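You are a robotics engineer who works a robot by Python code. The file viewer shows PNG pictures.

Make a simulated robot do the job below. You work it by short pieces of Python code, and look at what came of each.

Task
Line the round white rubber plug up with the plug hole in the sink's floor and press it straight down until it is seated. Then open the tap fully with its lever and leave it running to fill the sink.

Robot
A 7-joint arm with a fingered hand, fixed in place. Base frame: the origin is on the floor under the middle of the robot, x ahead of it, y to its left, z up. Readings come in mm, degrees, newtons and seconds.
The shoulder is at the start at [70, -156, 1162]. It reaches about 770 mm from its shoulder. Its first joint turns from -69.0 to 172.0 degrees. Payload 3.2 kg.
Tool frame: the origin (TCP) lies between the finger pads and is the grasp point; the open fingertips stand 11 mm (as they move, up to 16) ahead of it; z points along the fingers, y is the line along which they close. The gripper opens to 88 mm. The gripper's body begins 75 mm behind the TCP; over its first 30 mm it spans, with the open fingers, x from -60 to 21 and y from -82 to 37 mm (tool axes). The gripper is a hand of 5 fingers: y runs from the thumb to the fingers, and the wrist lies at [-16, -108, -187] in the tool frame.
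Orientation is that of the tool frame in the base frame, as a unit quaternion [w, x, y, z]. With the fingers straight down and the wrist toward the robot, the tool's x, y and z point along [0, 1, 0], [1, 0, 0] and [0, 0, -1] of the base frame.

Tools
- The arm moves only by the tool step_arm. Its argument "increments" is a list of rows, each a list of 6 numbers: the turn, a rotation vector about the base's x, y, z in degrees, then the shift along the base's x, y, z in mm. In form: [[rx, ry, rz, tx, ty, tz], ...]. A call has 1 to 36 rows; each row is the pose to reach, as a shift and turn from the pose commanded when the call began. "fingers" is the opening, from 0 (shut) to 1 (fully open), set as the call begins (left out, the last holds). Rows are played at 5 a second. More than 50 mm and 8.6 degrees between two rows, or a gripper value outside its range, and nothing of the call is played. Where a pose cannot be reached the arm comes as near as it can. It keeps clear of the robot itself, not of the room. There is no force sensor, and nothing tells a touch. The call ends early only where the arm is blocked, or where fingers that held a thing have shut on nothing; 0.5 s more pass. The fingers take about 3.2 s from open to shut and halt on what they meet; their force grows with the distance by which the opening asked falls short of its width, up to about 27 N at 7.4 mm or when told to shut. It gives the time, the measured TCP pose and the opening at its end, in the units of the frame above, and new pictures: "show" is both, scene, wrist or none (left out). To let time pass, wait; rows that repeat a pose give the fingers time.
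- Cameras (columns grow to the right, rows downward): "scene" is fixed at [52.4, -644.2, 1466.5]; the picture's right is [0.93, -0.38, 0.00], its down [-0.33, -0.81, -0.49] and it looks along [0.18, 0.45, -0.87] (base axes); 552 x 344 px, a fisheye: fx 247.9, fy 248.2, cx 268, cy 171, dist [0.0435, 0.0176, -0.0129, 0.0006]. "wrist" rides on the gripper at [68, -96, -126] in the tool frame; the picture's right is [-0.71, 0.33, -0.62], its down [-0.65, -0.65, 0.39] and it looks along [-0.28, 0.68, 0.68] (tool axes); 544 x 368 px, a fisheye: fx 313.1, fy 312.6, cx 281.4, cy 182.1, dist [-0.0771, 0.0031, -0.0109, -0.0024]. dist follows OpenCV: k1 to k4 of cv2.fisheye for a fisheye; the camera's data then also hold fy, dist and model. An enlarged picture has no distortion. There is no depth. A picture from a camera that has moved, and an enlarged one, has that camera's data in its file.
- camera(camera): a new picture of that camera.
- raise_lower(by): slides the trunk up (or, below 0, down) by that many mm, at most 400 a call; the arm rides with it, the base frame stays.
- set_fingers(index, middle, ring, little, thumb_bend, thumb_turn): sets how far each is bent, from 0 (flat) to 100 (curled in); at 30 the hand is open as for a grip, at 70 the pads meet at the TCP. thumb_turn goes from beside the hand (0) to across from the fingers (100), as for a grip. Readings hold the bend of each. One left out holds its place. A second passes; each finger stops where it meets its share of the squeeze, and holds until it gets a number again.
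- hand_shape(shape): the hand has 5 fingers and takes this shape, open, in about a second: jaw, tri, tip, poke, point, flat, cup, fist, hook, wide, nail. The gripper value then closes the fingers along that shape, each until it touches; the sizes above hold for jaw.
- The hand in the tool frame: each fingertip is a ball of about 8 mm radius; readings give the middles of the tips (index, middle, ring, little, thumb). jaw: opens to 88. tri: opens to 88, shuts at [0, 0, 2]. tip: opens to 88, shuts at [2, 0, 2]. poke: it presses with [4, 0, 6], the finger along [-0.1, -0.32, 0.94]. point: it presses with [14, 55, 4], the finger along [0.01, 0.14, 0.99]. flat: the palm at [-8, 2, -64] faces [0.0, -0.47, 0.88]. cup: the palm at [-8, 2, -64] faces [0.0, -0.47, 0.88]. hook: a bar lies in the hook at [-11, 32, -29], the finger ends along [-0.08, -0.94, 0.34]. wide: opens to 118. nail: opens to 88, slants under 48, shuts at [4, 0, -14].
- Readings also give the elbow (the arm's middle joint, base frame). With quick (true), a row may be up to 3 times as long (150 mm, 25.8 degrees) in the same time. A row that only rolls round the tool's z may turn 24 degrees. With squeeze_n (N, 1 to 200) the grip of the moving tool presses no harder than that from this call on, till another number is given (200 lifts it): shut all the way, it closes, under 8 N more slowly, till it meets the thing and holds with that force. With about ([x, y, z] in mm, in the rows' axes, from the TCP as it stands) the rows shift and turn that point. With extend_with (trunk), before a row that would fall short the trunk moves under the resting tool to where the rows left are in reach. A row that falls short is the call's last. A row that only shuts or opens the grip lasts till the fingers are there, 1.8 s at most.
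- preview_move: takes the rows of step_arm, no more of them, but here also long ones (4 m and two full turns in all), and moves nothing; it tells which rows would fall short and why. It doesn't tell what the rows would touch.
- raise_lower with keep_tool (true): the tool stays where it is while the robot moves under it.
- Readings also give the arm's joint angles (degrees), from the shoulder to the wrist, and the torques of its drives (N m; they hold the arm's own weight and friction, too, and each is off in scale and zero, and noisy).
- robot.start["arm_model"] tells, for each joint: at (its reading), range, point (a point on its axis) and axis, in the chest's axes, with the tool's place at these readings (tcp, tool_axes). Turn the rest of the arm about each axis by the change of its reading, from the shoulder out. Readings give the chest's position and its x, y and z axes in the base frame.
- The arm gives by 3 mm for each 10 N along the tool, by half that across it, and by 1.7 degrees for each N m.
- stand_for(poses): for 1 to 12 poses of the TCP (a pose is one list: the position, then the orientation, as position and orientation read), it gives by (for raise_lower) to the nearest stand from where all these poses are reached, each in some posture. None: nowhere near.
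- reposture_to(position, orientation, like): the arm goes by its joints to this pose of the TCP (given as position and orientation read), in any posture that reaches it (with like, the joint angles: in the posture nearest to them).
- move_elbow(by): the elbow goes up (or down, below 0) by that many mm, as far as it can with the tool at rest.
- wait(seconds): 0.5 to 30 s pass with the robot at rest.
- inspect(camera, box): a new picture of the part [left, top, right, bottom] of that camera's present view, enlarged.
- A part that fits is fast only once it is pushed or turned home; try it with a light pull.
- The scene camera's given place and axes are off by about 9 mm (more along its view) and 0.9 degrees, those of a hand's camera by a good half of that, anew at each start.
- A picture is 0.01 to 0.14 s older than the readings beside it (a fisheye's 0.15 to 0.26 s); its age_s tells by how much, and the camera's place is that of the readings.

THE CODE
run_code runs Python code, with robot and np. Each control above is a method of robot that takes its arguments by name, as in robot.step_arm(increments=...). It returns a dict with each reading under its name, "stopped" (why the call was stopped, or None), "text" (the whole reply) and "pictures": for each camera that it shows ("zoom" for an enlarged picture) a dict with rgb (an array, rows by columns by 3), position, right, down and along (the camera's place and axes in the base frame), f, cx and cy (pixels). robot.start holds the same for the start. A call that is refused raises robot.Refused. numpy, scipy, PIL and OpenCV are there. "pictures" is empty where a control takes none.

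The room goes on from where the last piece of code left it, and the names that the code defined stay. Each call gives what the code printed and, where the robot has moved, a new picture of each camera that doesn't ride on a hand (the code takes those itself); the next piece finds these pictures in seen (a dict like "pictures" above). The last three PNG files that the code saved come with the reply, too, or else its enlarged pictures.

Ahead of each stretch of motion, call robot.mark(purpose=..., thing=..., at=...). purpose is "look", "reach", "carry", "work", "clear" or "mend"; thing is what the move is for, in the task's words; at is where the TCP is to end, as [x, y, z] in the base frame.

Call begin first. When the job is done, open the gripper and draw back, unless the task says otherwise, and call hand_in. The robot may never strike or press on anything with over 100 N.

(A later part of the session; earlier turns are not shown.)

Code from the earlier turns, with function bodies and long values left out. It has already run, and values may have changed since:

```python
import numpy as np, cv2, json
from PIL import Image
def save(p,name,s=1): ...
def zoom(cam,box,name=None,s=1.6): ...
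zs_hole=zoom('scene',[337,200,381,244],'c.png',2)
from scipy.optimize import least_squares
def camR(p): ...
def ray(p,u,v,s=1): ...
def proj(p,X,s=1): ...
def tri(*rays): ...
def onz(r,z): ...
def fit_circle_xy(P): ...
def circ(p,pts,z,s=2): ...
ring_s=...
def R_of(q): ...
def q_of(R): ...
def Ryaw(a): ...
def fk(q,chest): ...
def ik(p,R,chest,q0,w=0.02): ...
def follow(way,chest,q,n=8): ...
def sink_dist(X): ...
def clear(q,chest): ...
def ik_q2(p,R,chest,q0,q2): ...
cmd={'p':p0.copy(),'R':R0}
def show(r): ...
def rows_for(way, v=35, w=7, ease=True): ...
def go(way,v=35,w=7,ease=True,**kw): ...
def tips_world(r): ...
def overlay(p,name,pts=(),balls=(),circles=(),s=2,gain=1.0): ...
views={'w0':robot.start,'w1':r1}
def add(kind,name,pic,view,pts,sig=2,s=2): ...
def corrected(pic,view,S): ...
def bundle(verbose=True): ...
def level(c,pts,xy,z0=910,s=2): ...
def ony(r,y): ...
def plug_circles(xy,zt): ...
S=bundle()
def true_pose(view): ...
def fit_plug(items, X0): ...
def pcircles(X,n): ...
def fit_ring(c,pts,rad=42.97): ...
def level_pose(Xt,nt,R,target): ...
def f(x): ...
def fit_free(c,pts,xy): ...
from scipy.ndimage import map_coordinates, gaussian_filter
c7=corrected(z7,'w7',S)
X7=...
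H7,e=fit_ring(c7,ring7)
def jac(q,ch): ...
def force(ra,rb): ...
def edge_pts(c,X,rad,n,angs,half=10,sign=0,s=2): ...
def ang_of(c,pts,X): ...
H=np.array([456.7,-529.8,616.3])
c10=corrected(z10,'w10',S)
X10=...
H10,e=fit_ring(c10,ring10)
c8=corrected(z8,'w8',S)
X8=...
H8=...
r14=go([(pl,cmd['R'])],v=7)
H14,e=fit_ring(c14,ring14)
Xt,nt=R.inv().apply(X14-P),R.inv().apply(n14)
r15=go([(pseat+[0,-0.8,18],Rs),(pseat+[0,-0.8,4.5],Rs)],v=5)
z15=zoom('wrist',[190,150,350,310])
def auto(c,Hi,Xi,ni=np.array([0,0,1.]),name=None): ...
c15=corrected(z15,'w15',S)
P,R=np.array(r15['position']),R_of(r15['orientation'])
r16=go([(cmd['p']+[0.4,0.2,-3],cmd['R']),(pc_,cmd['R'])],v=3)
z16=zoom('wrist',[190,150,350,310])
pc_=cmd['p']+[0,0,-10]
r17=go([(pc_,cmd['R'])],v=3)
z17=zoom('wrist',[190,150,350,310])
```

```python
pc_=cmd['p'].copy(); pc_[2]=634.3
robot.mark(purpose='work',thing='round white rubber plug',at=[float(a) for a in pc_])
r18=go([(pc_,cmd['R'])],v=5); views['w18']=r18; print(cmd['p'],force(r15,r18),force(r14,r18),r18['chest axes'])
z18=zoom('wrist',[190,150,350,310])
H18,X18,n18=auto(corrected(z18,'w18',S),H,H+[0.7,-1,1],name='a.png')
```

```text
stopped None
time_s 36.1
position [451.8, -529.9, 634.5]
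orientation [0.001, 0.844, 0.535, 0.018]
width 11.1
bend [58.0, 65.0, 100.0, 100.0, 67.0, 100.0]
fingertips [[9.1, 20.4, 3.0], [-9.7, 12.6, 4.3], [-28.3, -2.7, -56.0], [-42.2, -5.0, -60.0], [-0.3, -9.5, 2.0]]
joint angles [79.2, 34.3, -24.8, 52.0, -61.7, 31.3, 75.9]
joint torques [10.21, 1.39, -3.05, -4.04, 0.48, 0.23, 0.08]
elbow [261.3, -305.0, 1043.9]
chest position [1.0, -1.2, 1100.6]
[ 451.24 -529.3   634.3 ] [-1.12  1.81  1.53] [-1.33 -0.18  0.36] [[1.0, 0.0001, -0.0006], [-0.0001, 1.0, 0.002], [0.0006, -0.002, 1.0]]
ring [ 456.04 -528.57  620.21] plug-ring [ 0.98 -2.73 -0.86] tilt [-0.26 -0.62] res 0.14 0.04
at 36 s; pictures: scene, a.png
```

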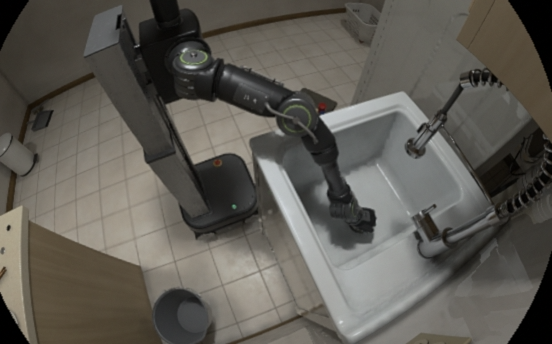

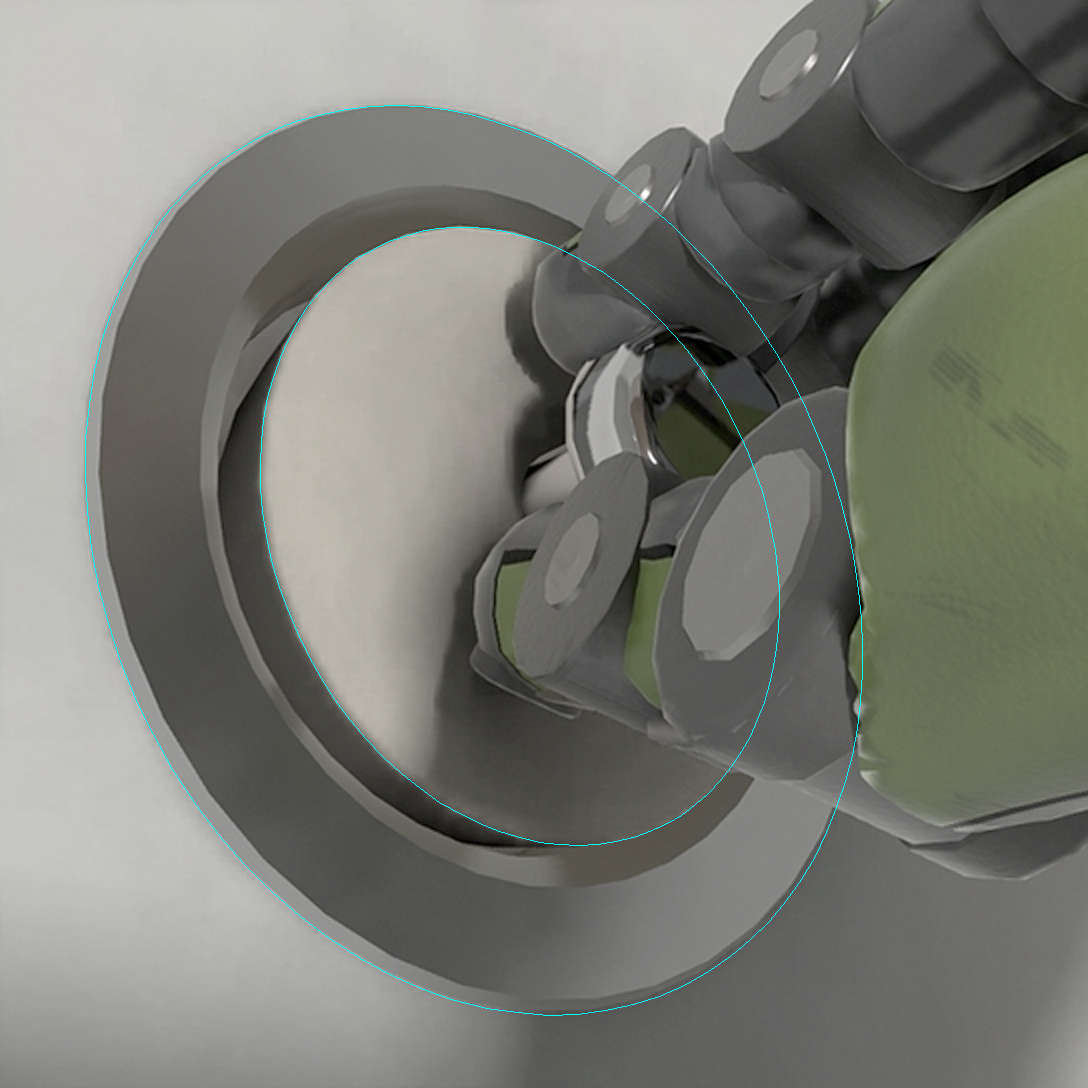

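```python
pc_=cmd['p'].copy(); pc_[2]=636.3
robot.mark(purpose='work',thing='round white rubber plug',at=[float(a) for a in pc_])
r19=go([(pc_,cmd['R'])],v=1); views['w19']=r19; print(cmd['p'],force(r15,r19),force(r14,r19),r19['chest axes'])
z19=zoom('wrist',[190,150,350,310])
def crop(z,b=(30,130,200,450),s=3,g=1.5):
    im=np.asarray(z['rgb'])[b[1]:b[3],b[0]:b[2]].astype(np.uint8); im=cv2.resize(im,None,fx=s,fy=s,interpolation=cv2.INTER_CUBIC); return (255*(im/255.)**(1/g)).astype(np.uint8)
Image.fromarray(np.hstack([crop(z) for z in (z17,z18,z19)])).save('a.png')
from scipy.signal import find_peaks
for z in (z15,z16,z17,z18,z19):
    g=gaussian_filter(np.asarray(z['rgb']).astype(float).mean(2),0.6)
    out=[]
    for pr in (g[234:244,20:150].mean(0),g[45:135,218:228].mean(1)):
        d=np.abs(np.gradient(pr)); pk,_=find_peaks(d,height=2.0); out.append([round(float(k+0.5*(d[k-1]-d[k+1])/(d[k-1]-2*d[k]+d[k+1])),1) for k in pk])
    print(out)
```

```text
stopped None
time_s 36.8
position [451.3, -528.4, 636.1]
orientation [0.001, 0.844, 0.536, 0.018]
width 11.6
bend [58.0, 65.0, 100.0, 100.0, 67.0, 100.0]
fingertips [[9.2, 21.9, 3.0], [-9.7, 12.6, 4.3], [-28.3, -2.7, -56.0], [-42.2, -5.0, -60.0], [-0.3, -9.5, 2.0]]
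joint angles [79.6, 34.3, -25.0, 52.1, -62.2, 31.4, 76.4]
joint torques [9.63, 2.19, -2.94, -4.54, 0.48, 0.21, 0.08]
elbow [260.6, -306.1, 1037.5]
chest position [0.9, -1.2, 1100.7]
[ 451.24 -529.3   636.3 ] [ 0.92 -1.25 -1.99] [ 0.72 -3.23 -3.17] [[1.0, 0.0, -0.0007], [0.0, 1.0, 0.0021], [0.0007, -0.0021, 1.0]]
[[8.9, 16.3, 65.8, 70.0, 74.8, 90.7, 98.7, 110.2], [27.0, 30.9, 68.2, 72.7]]
[[19.6, 23.9, 31.7, 82.7, 88.3, 91.2, 111.4], [11.0, 14.6, 53.3, 63.2, 67.0, 75.4]]
[[22.6, 30.5, 81.4, 86.9, 89.9, 110.1], [8.3, 12.9, 51.5, 66.1, 72.7]]
[[21.1, 29.1, 79.8, 88.3, 109.4], [4.0, 9.0, 47.4, 61.8, 68.7]]
[[13.9, 18.2, 25.9, 76.0, 82.1, 84.5, 90.9, 96.0, 105.9, 110.9], [13.1, 17.0, 54.9, 72.6]]
at 37 s; pictures: scene, a.png
```

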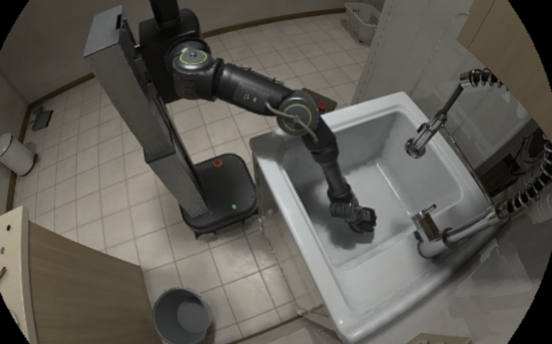

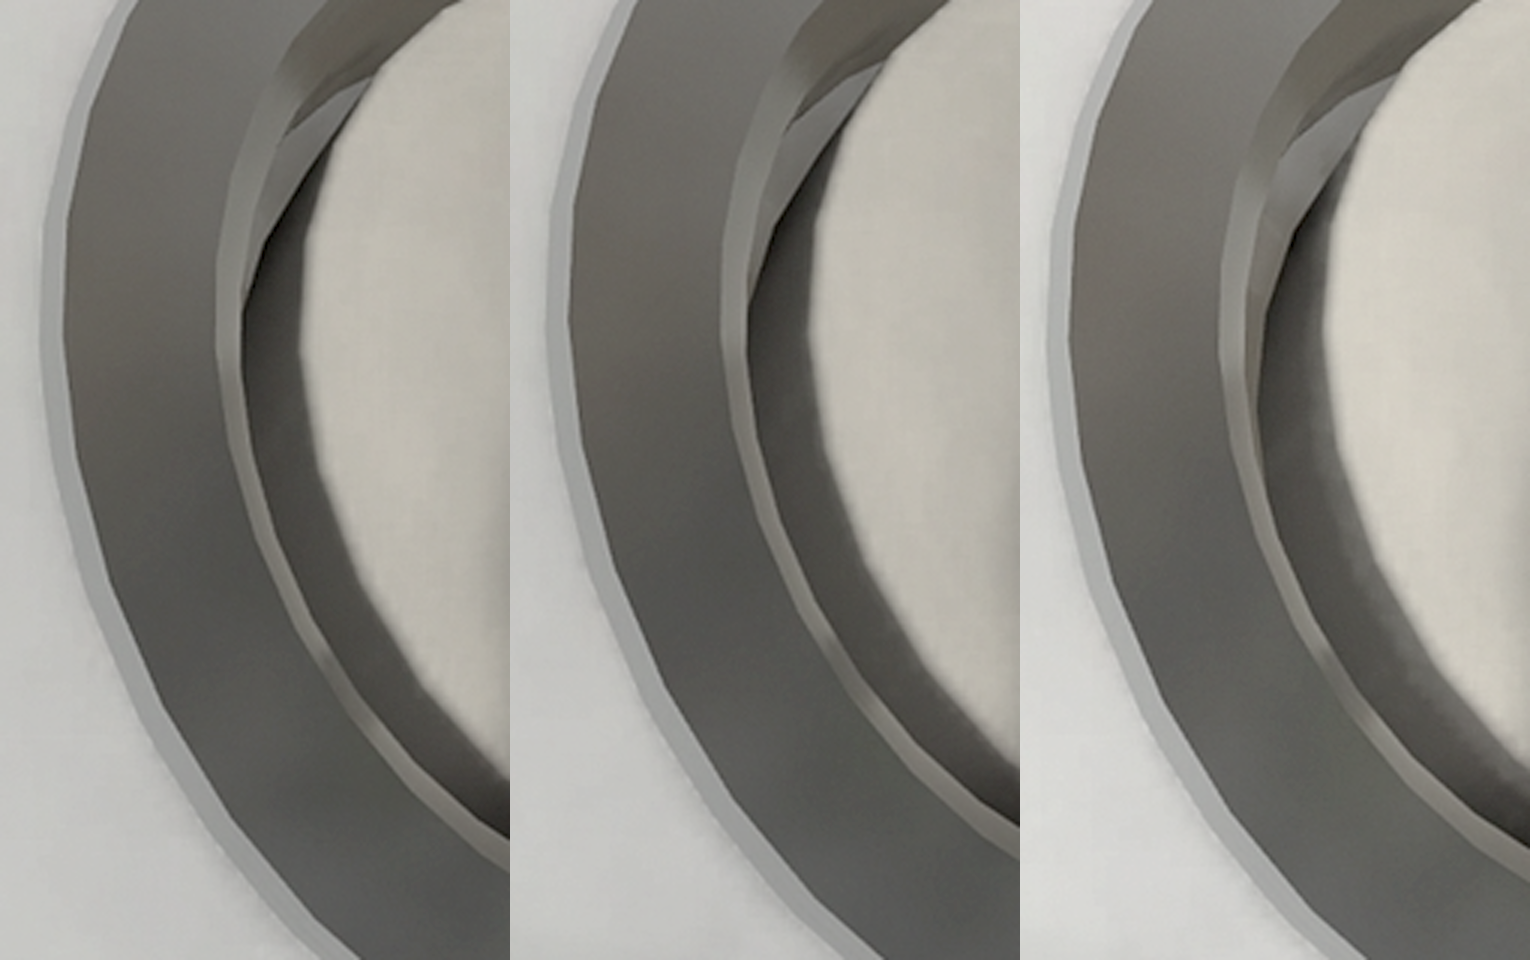

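```python
zs19=zoom('scene',[340,204,378,242]); cs19=corrected(zs19,'s',S); overlay(cs19,'a.png',gain=2.0)
Hs,e=fit_ring(corrected(zs_hole,'s',S),ring_s); print(Hs,e)
overlay(cs19,'b.png',circles=[(Hs,42.97),(Hs,33.96),(Hs+[0,0,3.5],29.9)],gain=2.0)
z19b=zoom('wrist',[195,180,305,290]); overlay(z19b,'c.png',gain=1.5)
```

```text
[ 456.13 -528.09  618.91] 0.308144155534216
at 37 s; pictures: a.png, b.png, c.png
```

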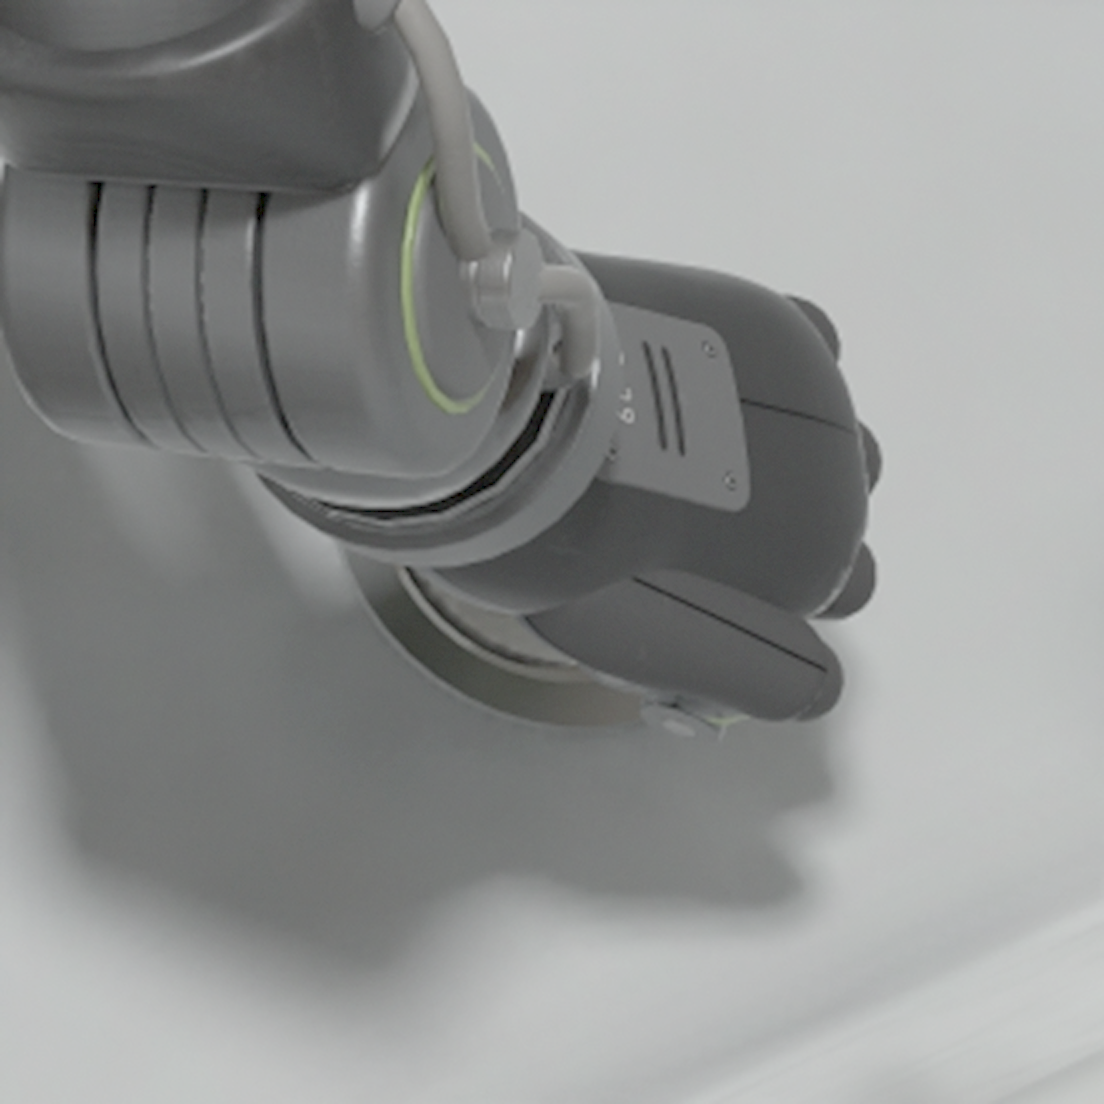

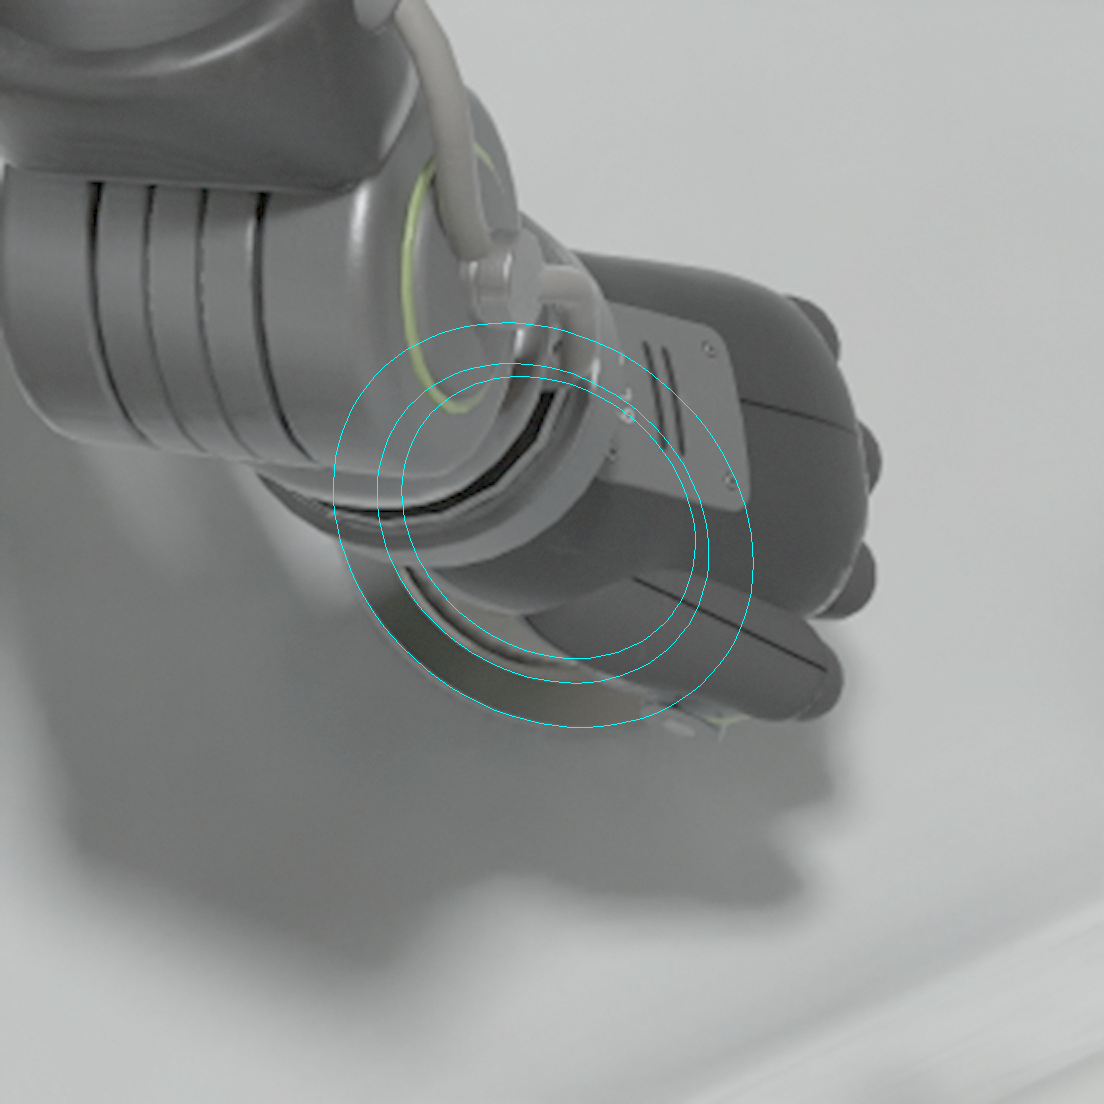

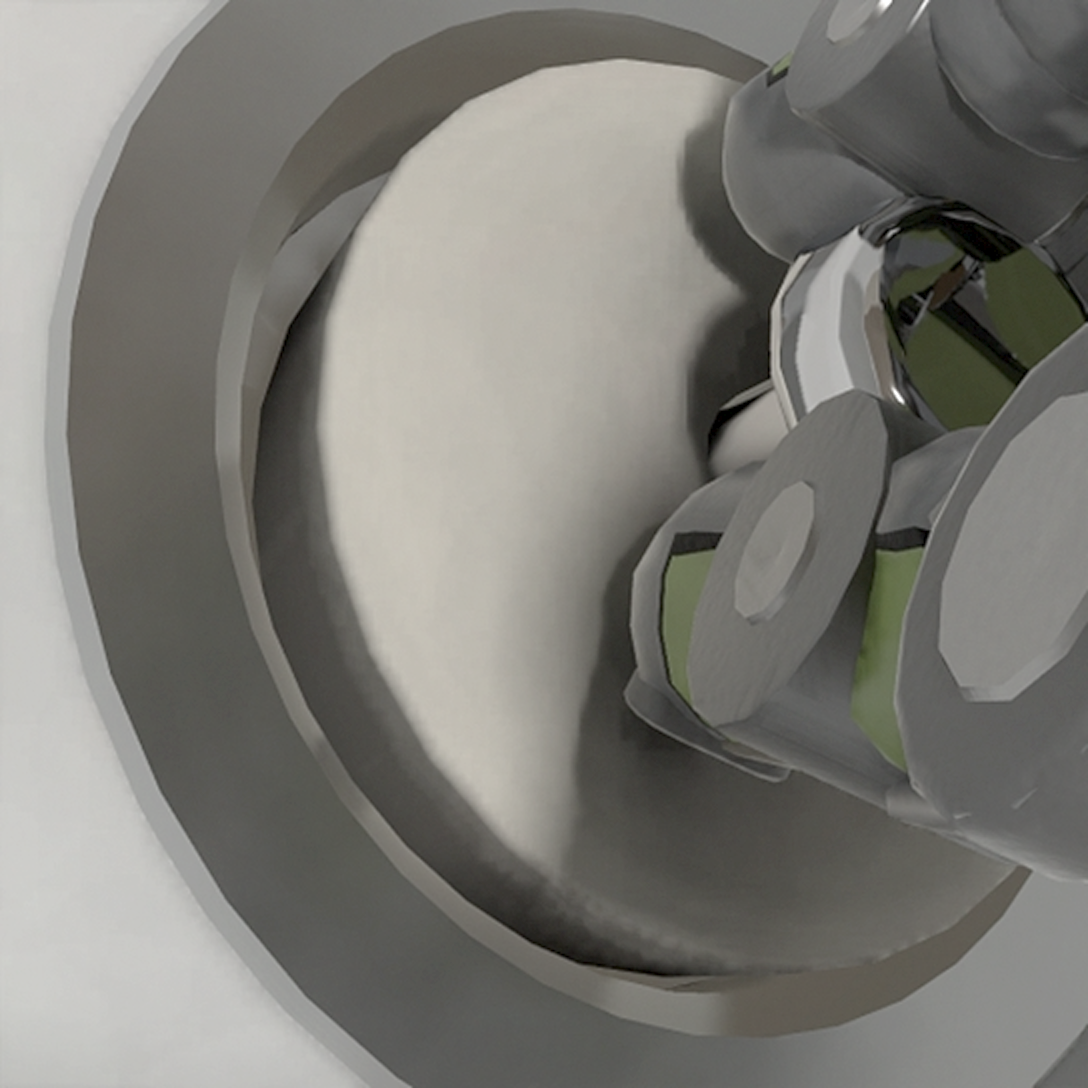

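```python
def gaps(z):
    g=gaussian_filter(np.asarray(z['rgb']).astype(float).mean(2),0.6); out=[]
    for pr in (g[234:244,20:150].mean(0),g[45:135,218:228].mean(1)):
        d=np.abs(np.gradient(pr)); pk,_=find_peaks(d,height=2.0); out.append([round(float(k+0.5*(d[k-1]-d[k+1])/(d[k-1]-2*d[k]+d[k+1])),1) for k in pk])
    print(out)
base=cmd['p'].copy(); dxy=[0.7,0.5]
robot.mark(purpose='mend',thing='round white rubber plug',at=[float(base[0]+dxy[0]),float(base[1]+dxy[1]),688.])
r=go([([base[0]+dxy[0],base[1]+dxy[1],688],cmd['R'])],v=15)
assert 8<r['width']<14
base=cmd['p'].copy()
robot.mark(purpose='work',thing='round white rubber plug',at=[float(base[0]),float(base[1]),608.])
zs_=[682,671,660,651,645,641,637.5,634,630,626,622,618,614,611,608]
r20=robot.step_arm(increments=[[0,0,0,0,0,float(z-base[2])] for z in zs_]); show(r20); cmd['p']=np.array([base[0],base[1],608.]); views['w20']=r20
print(force(r15,r20))
z20=zoom('wrist',[190,150,350,310]); gaps(z20); overlay(z20,'a.png',gain=1.4)
```

```text
stopped None
time_s 38.4
position [451.9, -527.8, 688.1]
orientation [0.001, 0.844, 0.535, 0.018]
width 11.7
bend [58.0, 65.0, 100.0, 100.0, 67.0, 100.0]
fingertips [[8.3, 20.1, 3.3], [-9.7, 12.6, 4.3], [-28.3, -2.7, -56.0], [-42.2, -5.0, -60.0], [-0.3, -9.5, 2.0]]
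joint angles [94.5, 32.2, -32.1, 65.9, -64.4, 33.2, 74.2]
joint torques [9.8, -0.69, -3.14, -4.61, 0.56, 0.21, 0.08]
elbow [274.3, -301.0, 1092.8]
chest position [1.0, -1.2, 1100.7]
stopped stopped in row 15: the arm was blocked; the commanded pose is now the measured one
time_s 43.1
position [454.3, -530.0, 630.8]
orientation [0.0, 0.843, 0.538, 0.02]
width 12.5
bend [60.0, 68.0, 100.0, 100.0, 67.0, 100.0]
fingertips [[8.9, 18.9, 3.7], [-10.4, 11.2, 3.3], [-28.3, -2.7, -56.0], [-42.0, -6.2, -59.9], [0.0, -10.7, 1.8]]
joint angles [76.9, 34.7, -23.8, 48.6, -63.4, 31.0, 78.5]
joint torques [8.97, 1.58, -2.69, -4.13, 0.56, -0.01, 0.1]
elbow [257.5, -307.7, 1029.8]
chest position [-1.2, -1.0, 1100.6]
[ 2.1  -1.71 -5.31]
[[20.5, 28.4, 80.0, 85.9, 89.0, 107.1], [22.1, 61.7, 72.1]]
at 43 s; pictures: scene, a.png
```

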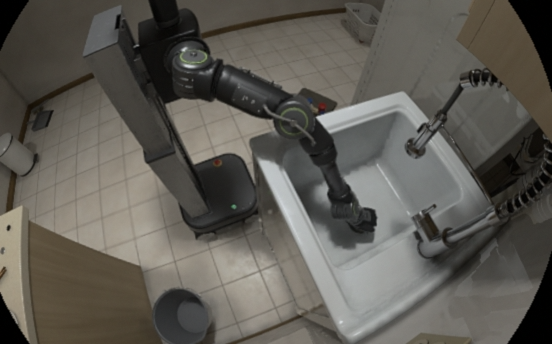

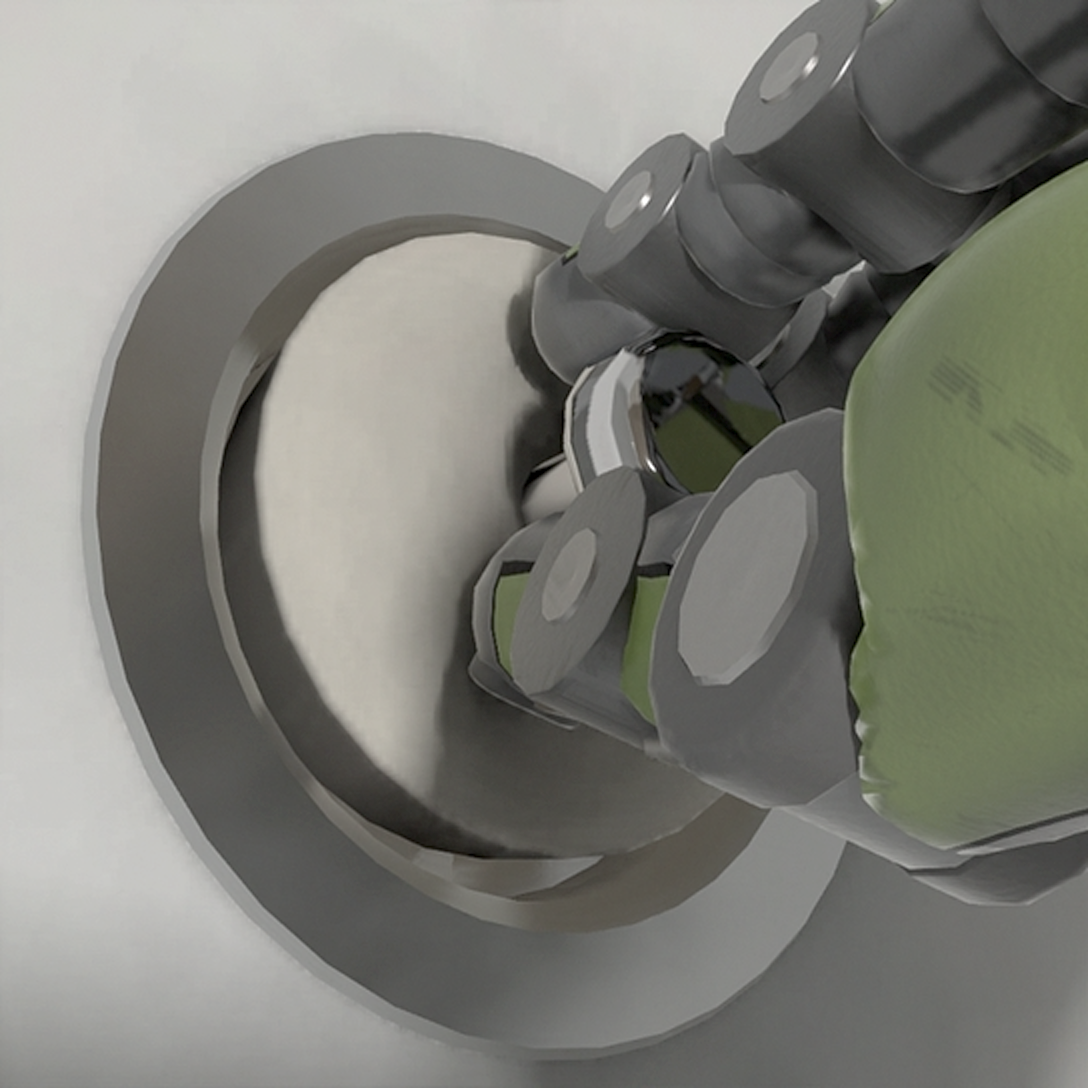

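```python
cmd['p']=np.array(r20['position']); cmd['R']=R_of(r20['orientation'])
print(r20['text'][:400])
c20=corrected(z20,'w20',S)
ring20=[(97,460),(106,380),(133,305),(175,240),(228,190),(285,155),(345,136),(405,132),(470,138),(535,156),(595,186),(100,550),(120,645),(155,738),(208,828),(278,910),(358,978),(440,1022),(525,1046),(610,1048),(690,1027),(760,982),(815,912),(843,850)]
H20,e=fit_ring(c20,ring20)
X20,n20=fit_plug([(c20,'top',[(254,475),(262,408),(283,345),(318,292),(362,258),(414,239),(470,232),(530,241),(262,550),(286,628),(324,705),(375,768),(435,818),(500,848),(630,853),(685,833),(715,805)])],[456,-530,619]); print(H20,e,X20-H20)
auto(c20,H20,X20,name='a.png')
```

```text
time_s: 43.1
position: [454.3, -530.0, 630.8]
orientation: [0.0, 0.843, 0.538, 0.02]
width: 12.5
shape: tri
bend: [60.0, 68.0, 100.0, 100.0, 67.0, 100.0]
fingertips: [[8.9, 18.9, 3.7], [-10.4, 11.2, 3.3], [-28.3, -2.7, -56.0], [-42.0, -6.2, -59.9], [0.0, -10.7, 1.8]]
joint angles: [76.9, 34.7, -23.8, 48.6, -63.4, 31.0, 78.5]
joint torques: [8.97, 1.58, -2.69, -4.13, 0.56, -0.01, 0.1]
elbow: [257.5
plug [ 458.21 -529.6   618.79] tilt deg (x,y) [-0.28 -0.35] rms 0.11 sd [0.15 0.2  0.26] [0.28 0.52]
[ 456.78 -529.66  617.65] 0.2758393503596123 [1.43 0.06 1.14]
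ring [ 456.29 -529.5   618.13] plug-ring [ 2.71 -1.   -0.67] tilt [-0.28  0.11] res 0.08 0.05
at 43 s; pictures: a.png
```

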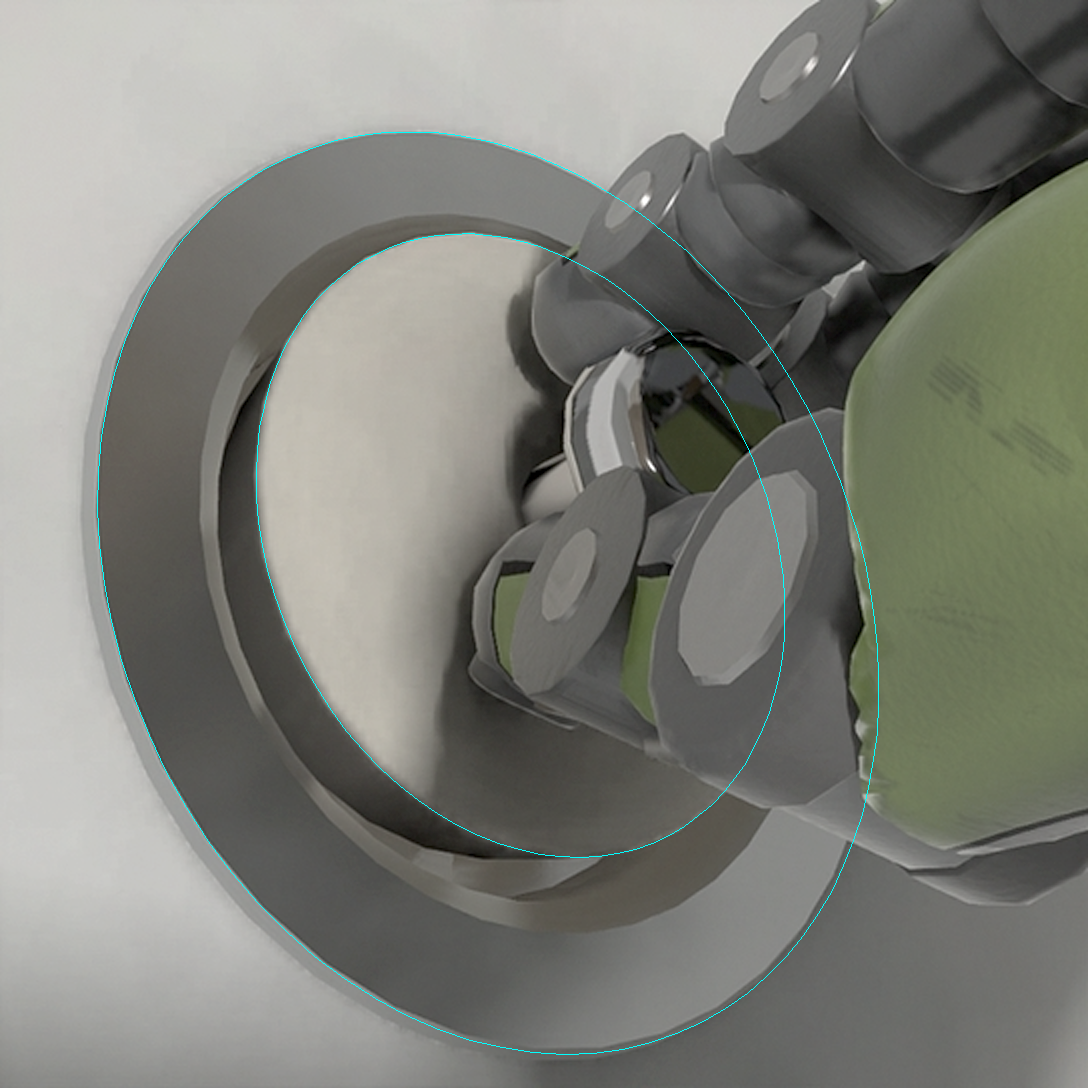

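```python
pc_=np.array([452.6,-529.6,635.8])
robot.mark(purpose='work',thing='round white rubber plug',at=[float(a) for a in pc_])
r21=go([(pc_,cmd['R'])],v=1.5); views['w21']=r21; print(cmd['p'],force(r15,r21),force(r14,r21))
z21=zoom('wrist',[190,150,350,310]); gaps(z21); overlay(z21,'a.png',gain=1.4)
```

```text
stopped None
time_s 44.8
position [453.3, -529.1, 635.7]
orientation [0.0, 0.843, 0.537, 0.02]
width 12.2
bend [59.0, 67.0, 100.0, 100.0, 67.0, 100.0]
fingertips [[8.6, 20.5, 3.0], [-8.9, 12.1, 2.1], [-28.3, -2.7, -56.0], [-41.9, -5.0, -60.3], [-0.1, -9.2, 1.7]]
joint angles [79.7, 34.4, -24.6, 52.2, -62.2, 31.4, 75.9]
joint torques [10.3, 2.09, -2.66, -4.03, 0.66, 0.23, -0.03]
elbow [263.2, -304.0, 1040.6]
chest position [0.9, -2.3, 1101.6]
[ 452.6 -529.6  635.8] [-1.43  1.5   2.01] [-1.65 -0.45  0.87]
[[18.0, 25.7, 72.4, 75.5, 84.8, 94.7, 101.6, 107.4], [30.0, 61.7]]
at 45 s; pictures: scene, a.png
```

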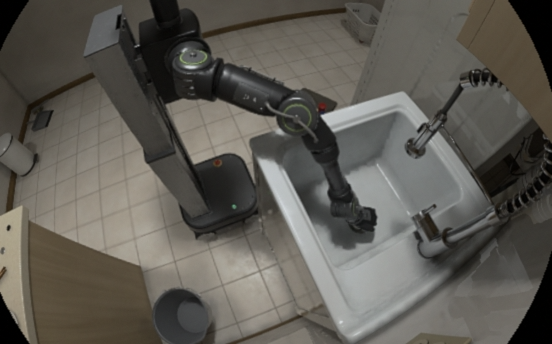

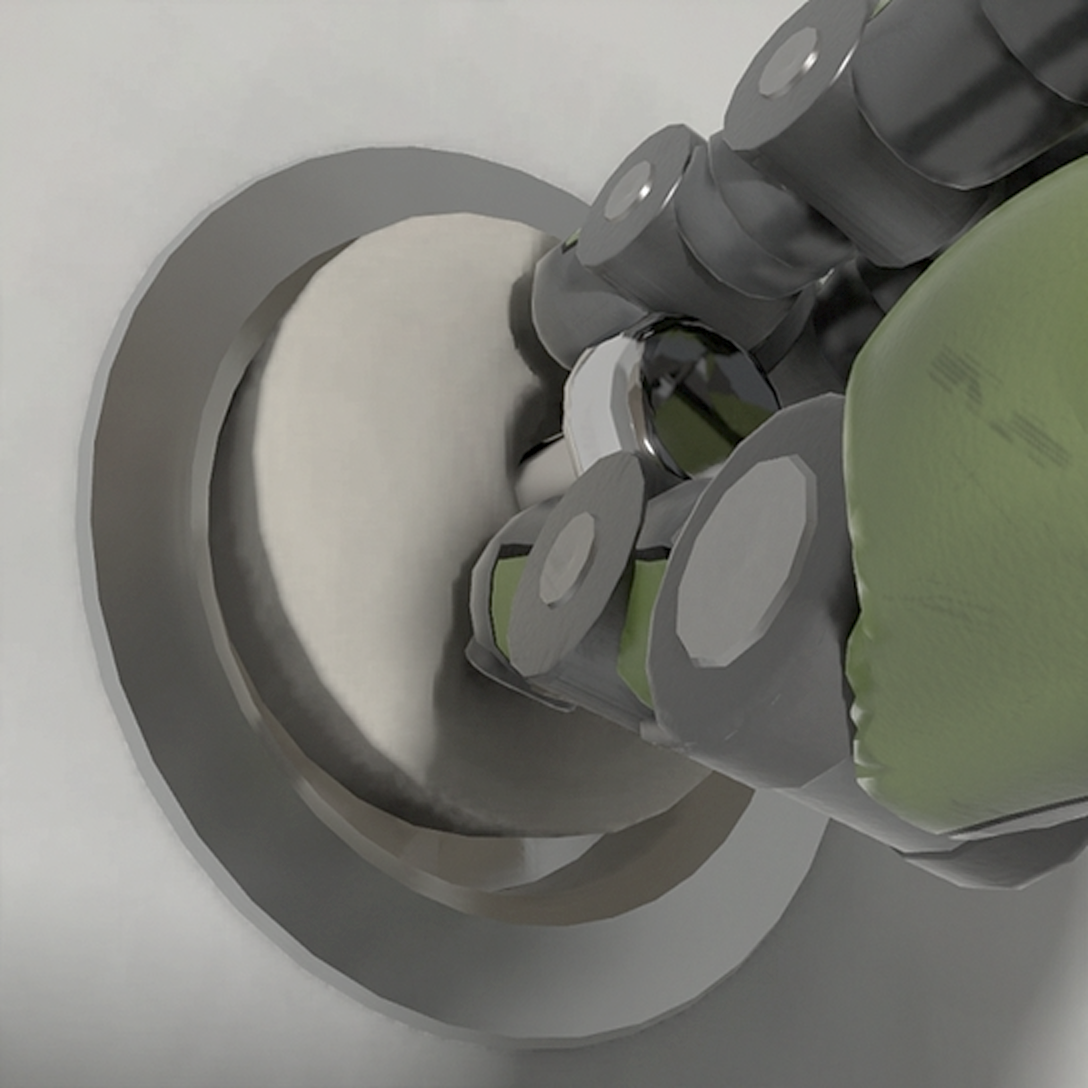

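```python
c21=corrected(z21,'w21',S)
H21,e=fit_ring(c21,[(91,480),(98,400),(122,325),(160,260),(208,210),(265,172),(330,152),(395,146),(460,152),(525,171),(580,200),(93,560),(112,650),(145,740),(197,828),(265,908),(345,973),(425,1015),(510,1038),(595,1039),(675,1018),(745,973),(798,908),(825,840)])
X21,n21=fit_plug([(c21,'top',[(253,455),(260,385),(281,322),(315,270),(358,238),(410,217),(465,212),(525,222),(261,530),(285,608),(323,685),(373,747),(433,797),(497,827),(620,831),(675,810),(708,780)]),(c21,'bot',[(222,435),(208,505),(212,580),(235,650),(275,718),(325,775),(390,820),(460,838)])],[456,-530,619]); print(H21,e,X21-H21)
auto(c21,H21,X21,n21)
```

```text
plug [ 457.67 -527.59  623.74] tilt deg (x,y) [-0.83 -1.53] rms 0.18 sd [0.13 0.16 0.29] [0.3  0.39]
[ 455.45 -529.42  618.43] 0.33767119337065044 [2.22 1.83 5.31]
ring [ 455.53 -529.63  618.12] plug-ring [2.74 1.51 4.27] tilt [-0.71 -2.34] res 0.1 0.05
at 45 s; pictures: none, as the robot has not moved
```

```python
P,R=np.array(r21['position']),R_of(r21['orientation']); Xt,nt=R.inv().apply(X21-P),R.inv().apply(n21)
pup,Rs=level_pose(Xt,nt,cmd['R'],X21+[-2.7,-1.7,28]); pup=pup+(cmd['p']-P)*[1,1,0]
robot.mark(purpose='mend',thing='round white rubber plug',at=[float(a) for a in pup])
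r22=go([(pup,Rs)],v=10); views['w22']=r22; print(cmd['p'])
z22=zoom('wrist',[165,170,325,330]); overlay(z22,'a.png',gain=1.4)
```

```text
stopped None
time_s 46.1
position [451.5, -529.2, 664.0]
orientation [0.008, 0.843, 0.537, 0.009]
width 11.6
bend [59.0, 66.0, 100.0, 100.0, 67.0, 100.0]
fingertips [[8.6, 20.5, 3.0], [-8.9, 12.1, 2.1], [-28.3, -2.7, -56.0], [-41.9, -5.0, -60.3], [-0.1, -9.2, 1.7]]
joint angles [88.8, 33.0, -28.8, 61.4, -61.4, 31.5, 71.7]
joint torques [10.19, -0.15, -3.32, -4.21, 0.5, 0.23, 0.1]
elbow [269.9, -303.1, 1073.6]
chest position [1.0, -2.2, 1101.6]
[ 450.08 -530.99  663.8 ]
at 46 s; pictures: scene, a.png
```

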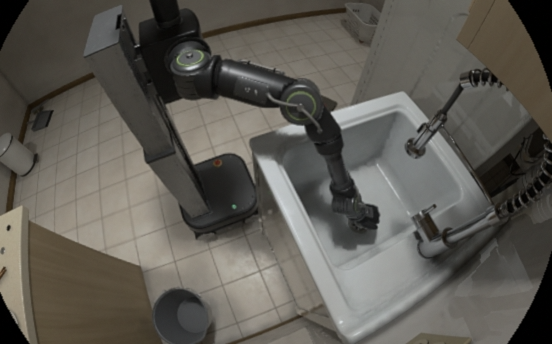

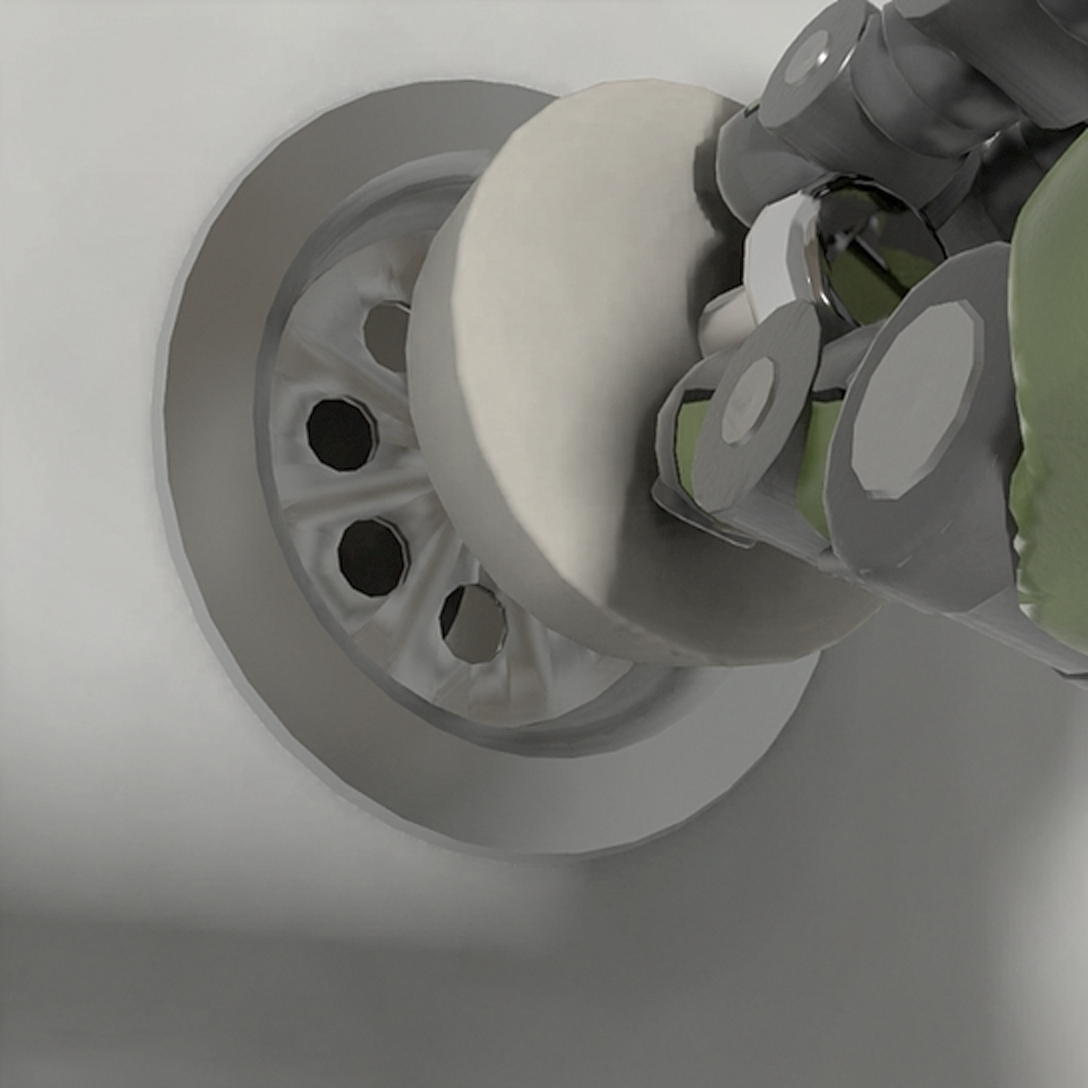

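```python
c22=corrected(z22,'w22',S)
H22,e=fit_ring(c22,[(164,420),(170,350),(190,280),(225,215),(272,160),(328,117),(395,89),(470,80),(540,92),(172,505),(193,585),(228,660),(285,730),(350,790),(425,833),(500,853),(570,854),(640,840),(705,806),(762,755),(805,690)])
X22,n22=fit_plug([(c22,'top',[(451,305),(459,240),(480,180),(513,133),(556,99),(605,82),(660,79),(715,92),(460,380),(484,455),(522,527),(570,586),(630,628),(700,658),(745,666),(800,657),(850,632)]),(c22,'bot',[(418,280),(406,348),(411,420),(435,492),(472,558),(522,612),(580,648),(645,663)])],[456,-530,645]); print(H22,e,X22-H22)
```

```text
plug [ 457.74 -530.13  650.85] tilt deg (x,y) [-0.23 -1.3 ] rms 0.14 sd [0.11 0.14 0.27] [0.25 0.34]
[ 458.25 -529.97  619.6 ] 0.20981627418293483 [-0.51 -0.15 31.25]
at 46 s; pictures: none, as the robot has not moved
```

```python
P,R=np.array(r22['position']),R_of(r22['orientation']); Xt,nt=R.inv().apply(X22-P),R.inv().apply(n22)
Xc=cmd['p']+cmd['R'].apply(Xt)
pa,Rs=level_pose(Xt,nt,cmd['R'],Xc)
dr=(Rs*cmd['R'].inv()).as_rotvec(degrees=True)
robot.mark(purpose='work',thing='round white rubber plug',at=[float(pa[0]),float(pa[1]),616.])
rows=[[*map(float,dr),float(pa[0]-cmd['p'][0]),float(pa[1]-cmd['p'][1]),float(z-cmd['p'][2])] for z in [659,653,647,643,640,637,634,631,627,623,619,616]]
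r23=robot.step_arm(increments=rows); show(r23); cmd['p']=np.array([pa[0],pa[1],616.]); cmd['R']=Rs; views['w23']=r23
print(force(r15,r23),cmd['p'])
z23=zoom('wrist',[190,150,350,310]); gaps(z23); auto(corrected(z23,'w23',S),H,H+[0.7,-1,0],name='a.png')
```

```text
stopped None
time_s 49.0
position [450.2, -529.5, 631.4]
orientation [0.018, 0.843, 0.537, 0.007]
width 13.3
bend [59.0, 67.0, 100.0, 100.0, 67.0, 100.0]
fingertips [[8.6, 20.5, 3.0], [-11.1, 12.2, 3.1], [-28.3, -2.7, -56.0], [-41.9, -5.0, -60.3], [0.3, -8.0, 0.4]]
joint angles [76.8, 34.1, -23.4, 49.7, -59.1, 29.3, 73.1]
joint torques [0.5, -0.14, 0.66, 1.39, -1.24, -0.74, -0.32]
elbow [258.0, -304.8, 1032.1]
chest position [-3.7, 2.9, 1101.6]
[  1.28   0.05 -26.74] [ 450.07 -530.71  616.  ]
[[27.4, 30.5, 39.4, 88.9, 95.5, 116.2], [0.8, 40.2, 43.9, 50.3, 54.1, 63.4]]
ring [ 457.02 -528.43  617.19] plug-ring [-0.08 -1.42 -0.63] tilt [-0.26  0.19] res 0.1 0.05
at 49 s; pictures: scene, a.png
```

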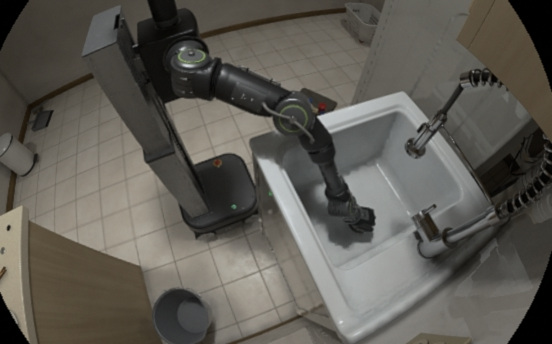

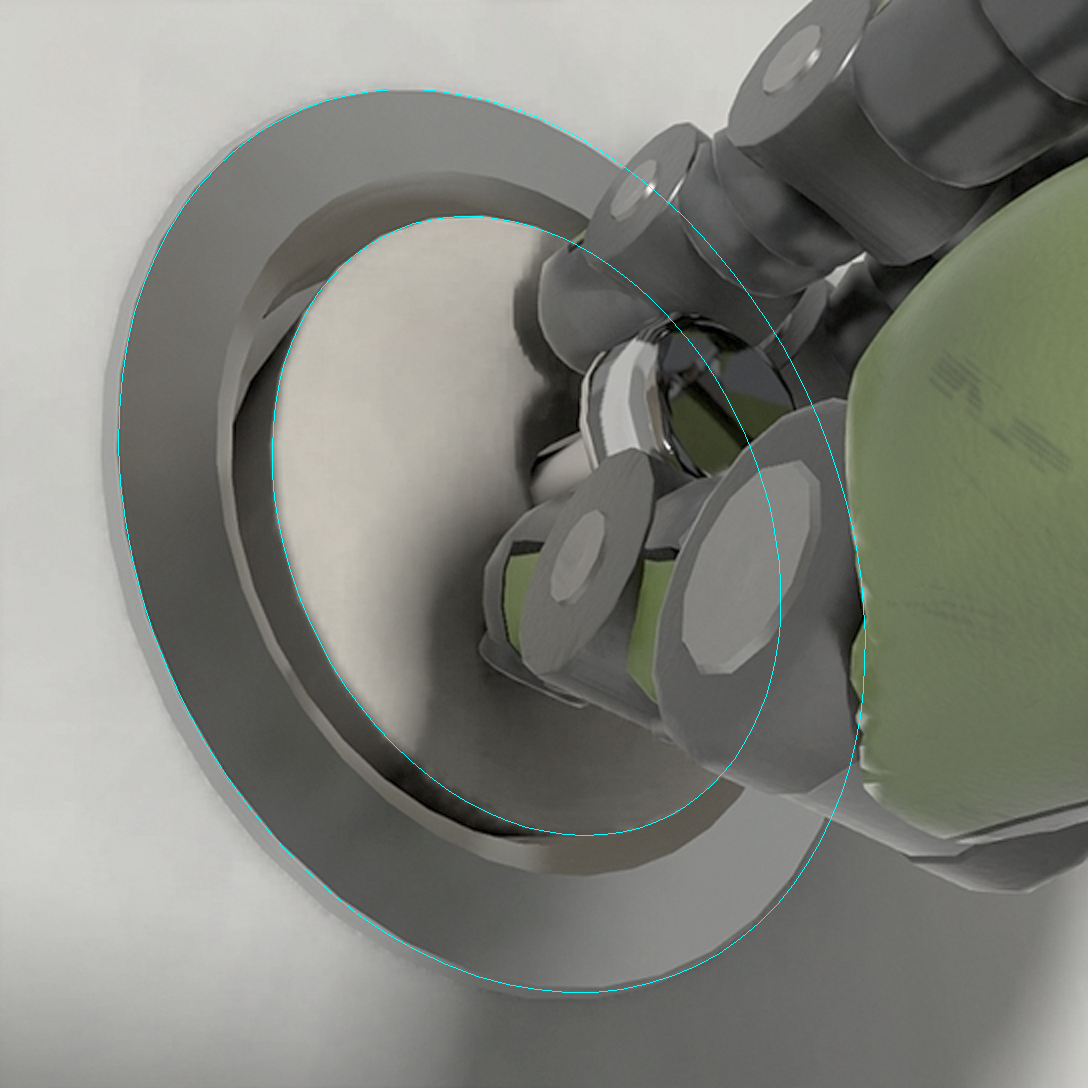

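```python
robot.mark(purpose='clear',thing='round white rubber plug',at=[445.,-530.,690.])
r=go([(cmd['p']+[0,0,13.5],cmd['R'])],v=5,ease=False)
b=cmd['p'].copy()
rows=[[0,0,0,float(dx),0,float(z-b[2])] for dx,z in [(0,630.5),(0,631.5),(0,632),(0,632.5),(0,633),(0,634),(0,638),(0,648),(0,662),(-2,678),(-5,690)]]
r24=robot.step_arm(increments=rows,fingers=0.46); show(r24); cmd['p']=b+rows[-1][3:]; views['w24']=r24
w24=robot.camera(camera='wrist')['pictures']['wrist']; u=proj(corrected(w24,'w24',S),H)[0]
z24=zoom('wrist',[int(u[0]-65),int(u[1]-65),int(u[0]+65),int(u[1]+65)]); auto(corrected(z24,'w24',S),H+[0,0.5,1],H+[0.3,-0.5,1],name='a.png')
```

```text
stopped None
time_s 49.9
position [450.0, -530.0, 631.6]
orientation [0.015, 0.843, 0.538, 0.005]
width 13.3
bend [59.0, 67.0, 100.0, 100.0, 67.0, 100.0]
fingertips [[8.6, 20.5, 3.0], [-11.1, 12.2, 3.1], [-28.3, -2.7, -56.0], [-41.9, -5.0, -60.3], [1.4, -7.2, 1.8]]
joint angles [79.4, 33.8, -24.1, 53.1, -58.0, 29.6, 70.6]
joint torques [9.24, 1.64, -3.3, -3.4, 0.52, -0.07, -0.1]
elbow [263.1, -300.9, 1037.4]
chest position [0.7, -2.5, 1101.2]
stopped None
time_s 52.7
position [444.4, -530.0, 691.0]
orientation [0.016, 0.843, 0.538, 0.003]
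width 41.7
bend [52.0, 52.0, 95.0, 96.0, 52.0, 100.0]
fingertips [[8.5, 28.2, 3.5], [-9.1, 27.6, 2.3], [-29.4, -3.7, -47.2], [-42.1, -6.6, -53.0], [0.1, -28.9, 3.1]]
joint angles [96.6, 31.6, -32.4, 69.9, -59.6, 32.2, 66.7]
joint torques [9.43, -0.45, -3.11, -4.46, 0.44, 0.18, 0.07]
elbow [274.6, -295.9, 1103.2]
chest position [0.9, -2.8, 1101.5]
ring [ 456.71 -528.99  618.76] plug-ring [-0.28 -1.71 -2.07] tilt [-0.14  0.31] res 0.15 0.05
at 53 s; pictures: scene, a.png
```

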